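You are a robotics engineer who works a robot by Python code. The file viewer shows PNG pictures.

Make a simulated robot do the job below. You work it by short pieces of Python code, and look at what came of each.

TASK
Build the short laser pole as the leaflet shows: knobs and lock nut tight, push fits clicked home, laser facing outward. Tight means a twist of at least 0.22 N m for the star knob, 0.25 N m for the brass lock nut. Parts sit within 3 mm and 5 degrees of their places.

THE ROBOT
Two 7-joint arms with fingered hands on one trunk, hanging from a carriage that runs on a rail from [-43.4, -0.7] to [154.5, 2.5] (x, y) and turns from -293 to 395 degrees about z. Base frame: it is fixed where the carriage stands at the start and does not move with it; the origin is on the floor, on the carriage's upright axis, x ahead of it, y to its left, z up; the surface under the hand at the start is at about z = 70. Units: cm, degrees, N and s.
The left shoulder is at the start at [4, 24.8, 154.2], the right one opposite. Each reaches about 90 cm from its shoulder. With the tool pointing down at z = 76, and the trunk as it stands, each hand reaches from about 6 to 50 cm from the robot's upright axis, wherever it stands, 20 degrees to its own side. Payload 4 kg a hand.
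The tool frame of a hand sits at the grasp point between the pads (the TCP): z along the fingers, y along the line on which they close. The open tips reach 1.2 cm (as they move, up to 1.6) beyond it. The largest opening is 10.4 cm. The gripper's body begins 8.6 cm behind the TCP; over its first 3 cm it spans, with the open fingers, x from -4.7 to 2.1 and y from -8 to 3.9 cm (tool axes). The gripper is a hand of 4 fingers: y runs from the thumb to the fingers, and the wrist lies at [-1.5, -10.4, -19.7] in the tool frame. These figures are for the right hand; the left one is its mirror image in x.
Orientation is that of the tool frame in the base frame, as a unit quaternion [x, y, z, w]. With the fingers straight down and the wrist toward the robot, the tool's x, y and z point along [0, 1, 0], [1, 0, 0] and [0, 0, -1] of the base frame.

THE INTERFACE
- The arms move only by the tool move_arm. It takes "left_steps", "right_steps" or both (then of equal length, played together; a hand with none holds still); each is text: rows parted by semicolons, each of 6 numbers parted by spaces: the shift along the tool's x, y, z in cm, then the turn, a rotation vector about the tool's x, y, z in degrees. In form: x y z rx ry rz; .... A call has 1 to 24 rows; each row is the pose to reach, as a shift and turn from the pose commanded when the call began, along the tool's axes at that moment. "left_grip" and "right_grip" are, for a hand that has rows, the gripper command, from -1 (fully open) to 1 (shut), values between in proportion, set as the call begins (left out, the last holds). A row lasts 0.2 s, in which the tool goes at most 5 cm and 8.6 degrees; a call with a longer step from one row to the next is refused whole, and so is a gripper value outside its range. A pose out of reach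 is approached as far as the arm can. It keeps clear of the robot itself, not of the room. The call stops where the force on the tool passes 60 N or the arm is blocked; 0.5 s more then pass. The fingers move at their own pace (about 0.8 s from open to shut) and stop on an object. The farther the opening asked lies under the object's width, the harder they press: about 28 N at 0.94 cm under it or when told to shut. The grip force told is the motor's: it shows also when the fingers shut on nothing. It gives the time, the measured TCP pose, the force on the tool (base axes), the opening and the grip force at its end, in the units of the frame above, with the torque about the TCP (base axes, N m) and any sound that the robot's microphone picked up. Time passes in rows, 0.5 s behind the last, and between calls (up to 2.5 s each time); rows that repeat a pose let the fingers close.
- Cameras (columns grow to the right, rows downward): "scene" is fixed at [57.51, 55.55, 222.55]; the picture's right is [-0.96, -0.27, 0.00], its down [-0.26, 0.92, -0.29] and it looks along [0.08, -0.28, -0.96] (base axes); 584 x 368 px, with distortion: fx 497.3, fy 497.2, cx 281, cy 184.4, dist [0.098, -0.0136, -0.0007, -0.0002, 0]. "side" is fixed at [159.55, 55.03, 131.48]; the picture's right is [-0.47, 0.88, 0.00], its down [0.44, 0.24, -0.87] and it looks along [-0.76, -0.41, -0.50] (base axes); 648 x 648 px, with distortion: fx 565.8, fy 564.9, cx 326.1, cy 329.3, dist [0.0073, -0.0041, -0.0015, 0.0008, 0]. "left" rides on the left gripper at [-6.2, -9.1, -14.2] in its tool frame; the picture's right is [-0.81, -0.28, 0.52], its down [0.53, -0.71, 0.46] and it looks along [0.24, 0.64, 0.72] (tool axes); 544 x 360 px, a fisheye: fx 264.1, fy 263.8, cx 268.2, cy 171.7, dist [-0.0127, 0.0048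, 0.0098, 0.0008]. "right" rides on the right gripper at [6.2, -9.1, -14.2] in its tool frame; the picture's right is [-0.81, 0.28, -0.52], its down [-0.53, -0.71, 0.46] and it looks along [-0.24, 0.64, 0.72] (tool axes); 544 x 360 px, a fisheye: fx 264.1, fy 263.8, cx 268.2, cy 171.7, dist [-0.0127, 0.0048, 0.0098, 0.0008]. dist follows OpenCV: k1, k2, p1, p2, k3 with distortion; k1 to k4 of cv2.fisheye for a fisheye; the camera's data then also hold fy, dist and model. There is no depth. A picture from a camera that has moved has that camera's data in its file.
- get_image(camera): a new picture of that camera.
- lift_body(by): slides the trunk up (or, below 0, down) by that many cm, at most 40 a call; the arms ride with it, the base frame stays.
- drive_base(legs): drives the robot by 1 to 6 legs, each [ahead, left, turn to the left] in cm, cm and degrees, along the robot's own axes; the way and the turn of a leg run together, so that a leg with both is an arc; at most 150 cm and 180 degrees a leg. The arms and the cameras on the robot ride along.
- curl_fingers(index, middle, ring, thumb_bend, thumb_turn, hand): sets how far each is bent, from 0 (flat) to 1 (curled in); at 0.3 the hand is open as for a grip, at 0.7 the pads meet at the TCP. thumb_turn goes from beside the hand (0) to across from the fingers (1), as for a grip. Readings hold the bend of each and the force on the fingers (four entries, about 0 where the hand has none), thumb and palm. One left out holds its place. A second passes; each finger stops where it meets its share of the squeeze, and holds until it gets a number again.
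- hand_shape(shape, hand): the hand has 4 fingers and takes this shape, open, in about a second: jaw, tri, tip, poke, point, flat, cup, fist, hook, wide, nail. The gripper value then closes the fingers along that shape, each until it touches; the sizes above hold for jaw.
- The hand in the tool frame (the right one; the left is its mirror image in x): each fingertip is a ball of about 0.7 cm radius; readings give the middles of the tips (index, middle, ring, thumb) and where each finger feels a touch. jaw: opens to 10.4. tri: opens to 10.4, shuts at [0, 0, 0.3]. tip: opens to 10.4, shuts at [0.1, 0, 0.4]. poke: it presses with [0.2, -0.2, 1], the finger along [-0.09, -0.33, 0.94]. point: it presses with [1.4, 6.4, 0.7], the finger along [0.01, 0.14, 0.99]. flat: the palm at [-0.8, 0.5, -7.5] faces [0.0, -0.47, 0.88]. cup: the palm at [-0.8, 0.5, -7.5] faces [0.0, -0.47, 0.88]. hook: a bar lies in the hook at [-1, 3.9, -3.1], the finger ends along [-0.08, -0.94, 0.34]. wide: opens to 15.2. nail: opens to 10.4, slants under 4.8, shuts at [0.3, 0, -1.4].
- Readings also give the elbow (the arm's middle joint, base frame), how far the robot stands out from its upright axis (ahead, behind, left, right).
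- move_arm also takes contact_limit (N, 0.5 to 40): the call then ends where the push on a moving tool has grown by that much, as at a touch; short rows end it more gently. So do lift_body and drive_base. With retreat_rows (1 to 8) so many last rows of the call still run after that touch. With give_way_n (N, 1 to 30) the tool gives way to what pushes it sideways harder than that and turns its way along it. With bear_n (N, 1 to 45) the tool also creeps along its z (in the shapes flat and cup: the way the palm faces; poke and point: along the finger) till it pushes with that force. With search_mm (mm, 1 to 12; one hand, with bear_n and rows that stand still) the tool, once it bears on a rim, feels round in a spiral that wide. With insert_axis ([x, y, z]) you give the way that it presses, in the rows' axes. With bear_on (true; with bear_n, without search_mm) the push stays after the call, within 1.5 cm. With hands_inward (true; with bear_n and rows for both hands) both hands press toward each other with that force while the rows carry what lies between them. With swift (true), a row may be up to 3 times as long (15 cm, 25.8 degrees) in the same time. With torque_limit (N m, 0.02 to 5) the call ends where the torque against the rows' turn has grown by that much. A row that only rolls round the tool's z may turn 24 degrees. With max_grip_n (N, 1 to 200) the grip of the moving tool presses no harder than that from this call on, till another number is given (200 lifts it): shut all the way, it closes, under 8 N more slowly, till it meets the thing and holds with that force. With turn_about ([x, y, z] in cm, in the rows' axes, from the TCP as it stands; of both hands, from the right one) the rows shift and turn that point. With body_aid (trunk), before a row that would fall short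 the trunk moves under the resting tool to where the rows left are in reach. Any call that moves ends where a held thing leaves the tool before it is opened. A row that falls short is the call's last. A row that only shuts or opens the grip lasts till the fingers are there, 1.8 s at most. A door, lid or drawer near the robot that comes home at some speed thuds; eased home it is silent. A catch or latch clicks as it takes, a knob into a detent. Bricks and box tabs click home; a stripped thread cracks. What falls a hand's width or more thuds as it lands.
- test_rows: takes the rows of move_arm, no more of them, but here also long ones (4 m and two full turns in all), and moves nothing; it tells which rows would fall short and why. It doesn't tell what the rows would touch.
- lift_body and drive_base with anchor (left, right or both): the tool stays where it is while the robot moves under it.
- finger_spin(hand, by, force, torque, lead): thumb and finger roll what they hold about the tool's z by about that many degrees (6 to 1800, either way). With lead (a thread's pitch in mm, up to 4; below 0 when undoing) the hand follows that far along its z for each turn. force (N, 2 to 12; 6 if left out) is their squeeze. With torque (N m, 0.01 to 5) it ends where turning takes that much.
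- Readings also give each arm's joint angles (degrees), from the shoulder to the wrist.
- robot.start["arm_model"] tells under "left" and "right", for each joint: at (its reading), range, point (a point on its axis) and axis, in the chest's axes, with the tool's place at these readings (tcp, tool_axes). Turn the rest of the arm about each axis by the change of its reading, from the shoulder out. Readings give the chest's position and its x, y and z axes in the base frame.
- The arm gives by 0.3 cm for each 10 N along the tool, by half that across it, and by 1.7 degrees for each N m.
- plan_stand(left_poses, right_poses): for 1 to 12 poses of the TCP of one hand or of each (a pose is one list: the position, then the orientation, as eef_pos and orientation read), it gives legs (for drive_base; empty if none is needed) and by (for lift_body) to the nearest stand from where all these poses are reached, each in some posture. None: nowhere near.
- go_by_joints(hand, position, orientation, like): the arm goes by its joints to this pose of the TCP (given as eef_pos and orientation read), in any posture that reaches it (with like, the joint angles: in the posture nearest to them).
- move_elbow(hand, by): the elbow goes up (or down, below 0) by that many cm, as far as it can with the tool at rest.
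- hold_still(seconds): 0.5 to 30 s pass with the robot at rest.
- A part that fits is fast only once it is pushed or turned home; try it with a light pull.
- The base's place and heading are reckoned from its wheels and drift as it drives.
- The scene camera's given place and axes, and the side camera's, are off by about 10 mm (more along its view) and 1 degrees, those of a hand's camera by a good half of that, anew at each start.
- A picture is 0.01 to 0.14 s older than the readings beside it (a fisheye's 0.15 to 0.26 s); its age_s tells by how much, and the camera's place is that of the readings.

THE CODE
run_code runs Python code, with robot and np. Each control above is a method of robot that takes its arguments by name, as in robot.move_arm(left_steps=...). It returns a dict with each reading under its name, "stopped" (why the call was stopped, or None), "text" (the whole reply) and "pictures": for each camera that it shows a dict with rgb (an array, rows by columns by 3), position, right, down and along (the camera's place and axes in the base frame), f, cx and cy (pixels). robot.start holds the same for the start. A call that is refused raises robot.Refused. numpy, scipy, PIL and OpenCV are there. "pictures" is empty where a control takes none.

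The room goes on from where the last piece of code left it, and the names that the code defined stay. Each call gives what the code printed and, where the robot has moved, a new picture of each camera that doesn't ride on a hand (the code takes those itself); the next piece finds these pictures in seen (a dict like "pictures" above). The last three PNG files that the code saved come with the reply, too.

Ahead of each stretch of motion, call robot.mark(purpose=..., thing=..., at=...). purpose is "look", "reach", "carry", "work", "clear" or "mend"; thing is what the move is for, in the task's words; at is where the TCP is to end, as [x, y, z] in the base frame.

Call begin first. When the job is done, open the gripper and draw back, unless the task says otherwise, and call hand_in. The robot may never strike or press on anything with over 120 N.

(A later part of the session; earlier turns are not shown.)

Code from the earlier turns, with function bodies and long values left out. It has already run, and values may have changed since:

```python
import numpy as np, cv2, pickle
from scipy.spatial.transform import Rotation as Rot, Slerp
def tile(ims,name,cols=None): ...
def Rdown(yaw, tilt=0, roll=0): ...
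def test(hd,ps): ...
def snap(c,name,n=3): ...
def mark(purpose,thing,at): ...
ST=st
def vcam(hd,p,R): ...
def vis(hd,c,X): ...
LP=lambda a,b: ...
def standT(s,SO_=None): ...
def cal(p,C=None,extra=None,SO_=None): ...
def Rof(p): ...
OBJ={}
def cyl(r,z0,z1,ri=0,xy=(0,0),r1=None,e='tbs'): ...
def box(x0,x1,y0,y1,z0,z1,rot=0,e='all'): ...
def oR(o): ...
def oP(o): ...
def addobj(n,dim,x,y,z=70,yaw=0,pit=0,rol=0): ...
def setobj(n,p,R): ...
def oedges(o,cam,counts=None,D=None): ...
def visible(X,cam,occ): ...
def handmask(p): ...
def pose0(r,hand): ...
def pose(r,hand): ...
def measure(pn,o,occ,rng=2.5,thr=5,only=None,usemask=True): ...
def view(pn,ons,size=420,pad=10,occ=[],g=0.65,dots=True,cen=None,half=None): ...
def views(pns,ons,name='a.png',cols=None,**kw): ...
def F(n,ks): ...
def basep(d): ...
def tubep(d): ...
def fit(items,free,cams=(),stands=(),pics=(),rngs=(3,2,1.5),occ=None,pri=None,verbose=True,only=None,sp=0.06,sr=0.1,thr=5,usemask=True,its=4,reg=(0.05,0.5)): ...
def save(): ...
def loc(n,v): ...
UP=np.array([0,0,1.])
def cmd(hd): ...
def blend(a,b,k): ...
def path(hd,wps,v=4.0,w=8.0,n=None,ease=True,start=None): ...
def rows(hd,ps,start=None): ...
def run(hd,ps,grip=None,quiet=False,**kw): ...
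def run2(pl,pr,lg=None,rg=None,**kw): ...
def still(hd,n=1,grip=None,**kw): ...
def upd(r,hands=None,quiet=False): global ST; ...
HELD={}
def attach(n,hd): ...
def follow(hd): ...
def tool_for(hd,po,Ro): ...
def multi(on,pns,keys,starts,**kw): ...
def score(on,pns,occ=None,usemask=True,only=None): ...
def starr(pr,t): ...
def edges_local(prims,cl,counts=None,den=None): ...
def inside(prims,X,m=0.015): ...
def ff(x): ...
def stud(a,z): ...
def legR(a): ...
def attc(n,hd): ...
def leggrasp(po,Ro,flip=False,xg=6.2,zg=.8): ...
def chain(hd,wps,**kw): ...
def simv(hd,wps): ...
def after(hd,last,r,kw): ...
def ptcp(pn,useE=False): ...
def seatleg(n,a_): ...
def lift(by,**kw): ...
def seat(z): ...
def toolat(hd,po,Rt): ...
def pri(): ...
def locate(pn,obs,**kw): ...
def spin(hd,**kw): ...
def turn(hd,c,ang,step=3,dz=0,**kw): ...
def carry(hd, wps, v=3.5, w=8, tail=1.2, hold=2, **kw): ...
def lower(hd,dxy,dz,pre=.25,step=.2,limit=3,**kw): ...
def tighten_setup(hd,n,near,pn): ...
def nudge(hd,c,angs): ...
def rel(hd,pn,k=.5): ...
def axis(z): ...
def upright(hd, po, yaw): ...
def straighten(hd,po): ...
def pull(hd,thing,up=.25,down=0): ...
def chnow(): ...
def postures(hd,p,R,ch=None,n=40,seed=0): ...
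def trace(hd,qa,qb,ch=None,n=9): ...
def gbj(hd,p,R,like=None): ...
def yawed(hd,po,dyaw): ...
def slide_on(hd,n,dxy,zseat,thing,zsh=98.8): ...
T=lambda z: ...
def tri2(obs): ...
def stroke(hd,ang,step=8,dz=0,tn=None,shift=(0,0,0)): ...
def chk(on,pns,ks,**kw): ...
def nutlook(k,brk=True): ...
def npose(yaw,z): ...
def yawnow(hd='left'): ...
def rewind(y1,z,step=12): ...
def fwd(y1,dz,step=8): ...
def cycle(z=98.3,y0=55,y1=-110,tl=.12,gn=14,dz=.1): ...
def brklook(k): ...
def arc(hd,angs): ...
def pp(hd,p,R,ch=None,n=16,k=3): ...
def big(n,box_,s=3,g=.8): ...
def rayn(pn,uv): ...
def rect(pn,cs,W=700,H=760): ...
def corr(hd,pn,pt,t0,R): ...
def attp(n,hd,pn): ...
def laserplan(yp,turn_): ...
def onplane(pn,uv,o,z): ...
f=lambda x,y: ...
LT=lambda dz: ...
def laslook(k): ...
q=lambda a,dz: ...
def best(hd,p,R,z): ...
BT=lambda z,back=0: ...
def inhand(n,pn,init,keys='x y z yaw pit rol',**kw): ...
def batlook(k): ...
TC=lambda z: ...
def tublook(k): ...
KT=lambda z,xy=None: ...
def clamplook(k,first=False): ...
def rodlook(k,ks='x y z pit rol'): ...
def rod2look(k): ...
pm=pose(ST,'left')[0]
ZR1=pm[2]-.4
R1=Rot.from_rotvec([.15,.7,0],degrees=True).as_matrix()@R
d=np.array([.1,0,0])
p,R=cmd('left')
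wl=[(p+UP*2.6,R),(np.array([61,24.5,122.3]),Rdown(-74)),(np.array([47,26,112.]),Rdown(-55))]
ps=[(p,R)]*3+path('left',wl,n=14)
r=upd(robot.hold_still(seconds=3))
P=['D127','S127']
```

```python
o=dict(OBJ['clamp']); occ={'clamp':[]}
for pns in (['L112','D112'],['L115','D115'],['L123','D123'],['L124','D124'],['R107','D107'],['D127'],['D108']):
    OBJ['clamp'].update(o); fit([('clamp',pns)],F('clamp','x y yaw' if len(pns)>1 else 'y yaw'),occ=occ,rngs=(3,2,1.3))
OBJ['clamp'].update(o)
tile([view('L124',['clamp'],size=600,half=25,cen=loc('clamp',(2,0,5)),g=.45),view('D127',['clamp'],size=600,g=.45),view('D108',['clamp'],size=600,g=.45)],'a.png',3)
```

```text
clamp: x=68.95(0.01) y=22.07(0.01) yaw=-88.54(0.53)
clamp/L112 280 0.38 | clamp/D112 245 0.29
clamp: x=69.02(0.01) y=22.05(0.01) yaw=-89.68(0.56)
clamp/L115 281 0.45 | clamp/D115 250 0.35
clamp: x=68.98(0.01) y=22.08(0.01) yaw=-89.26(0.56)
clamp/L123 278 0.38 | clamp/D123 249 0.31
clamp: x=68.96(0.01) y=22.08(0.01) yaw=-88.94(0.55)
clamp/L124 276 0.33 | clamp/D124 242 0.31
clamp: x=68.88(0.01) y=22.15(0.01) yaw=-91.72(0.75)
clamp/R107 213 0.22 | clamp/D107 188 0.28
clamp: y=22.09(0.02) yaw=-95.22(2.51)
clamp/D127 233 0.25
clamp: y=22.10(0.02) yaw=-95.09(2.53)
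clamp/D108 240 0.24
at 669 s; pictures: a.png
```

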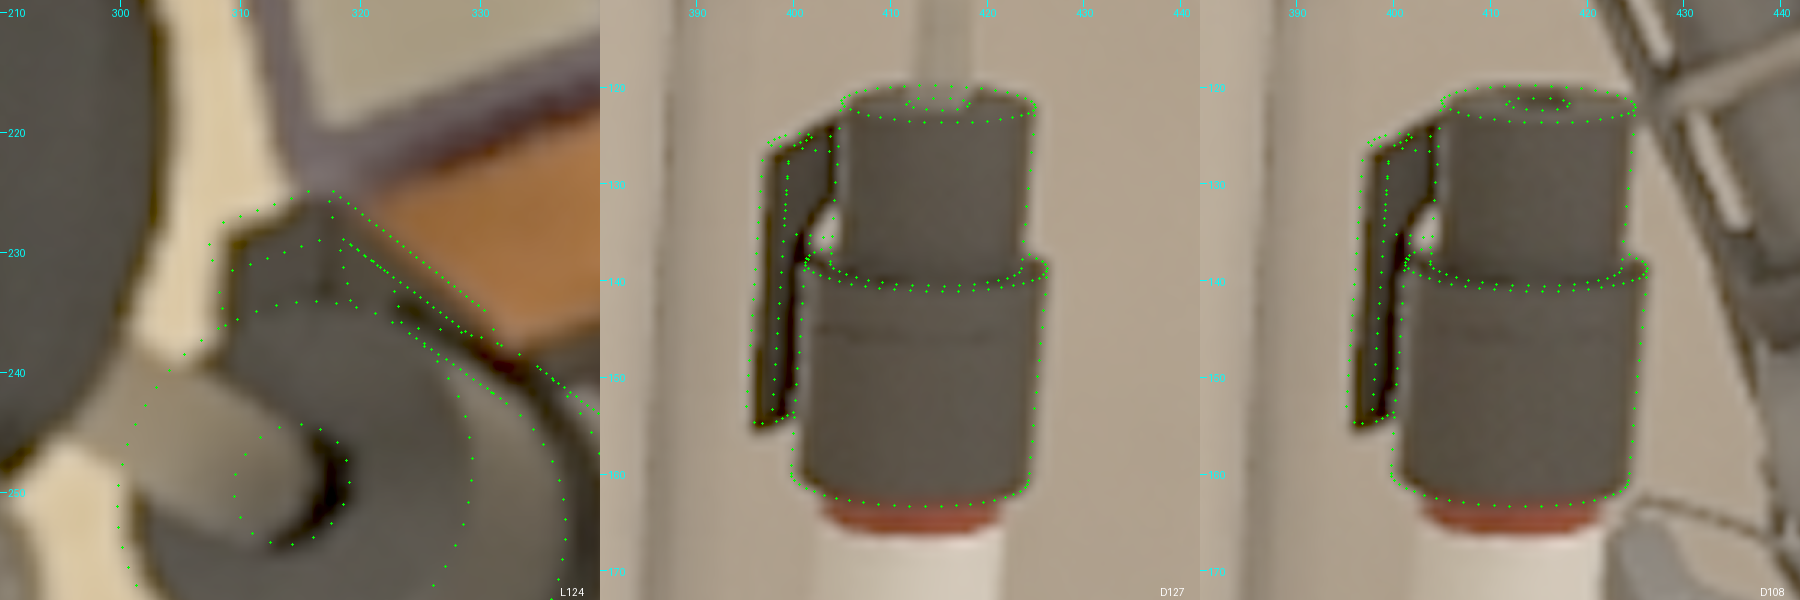

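Request:
hand_in()

```text
Handed in.
```

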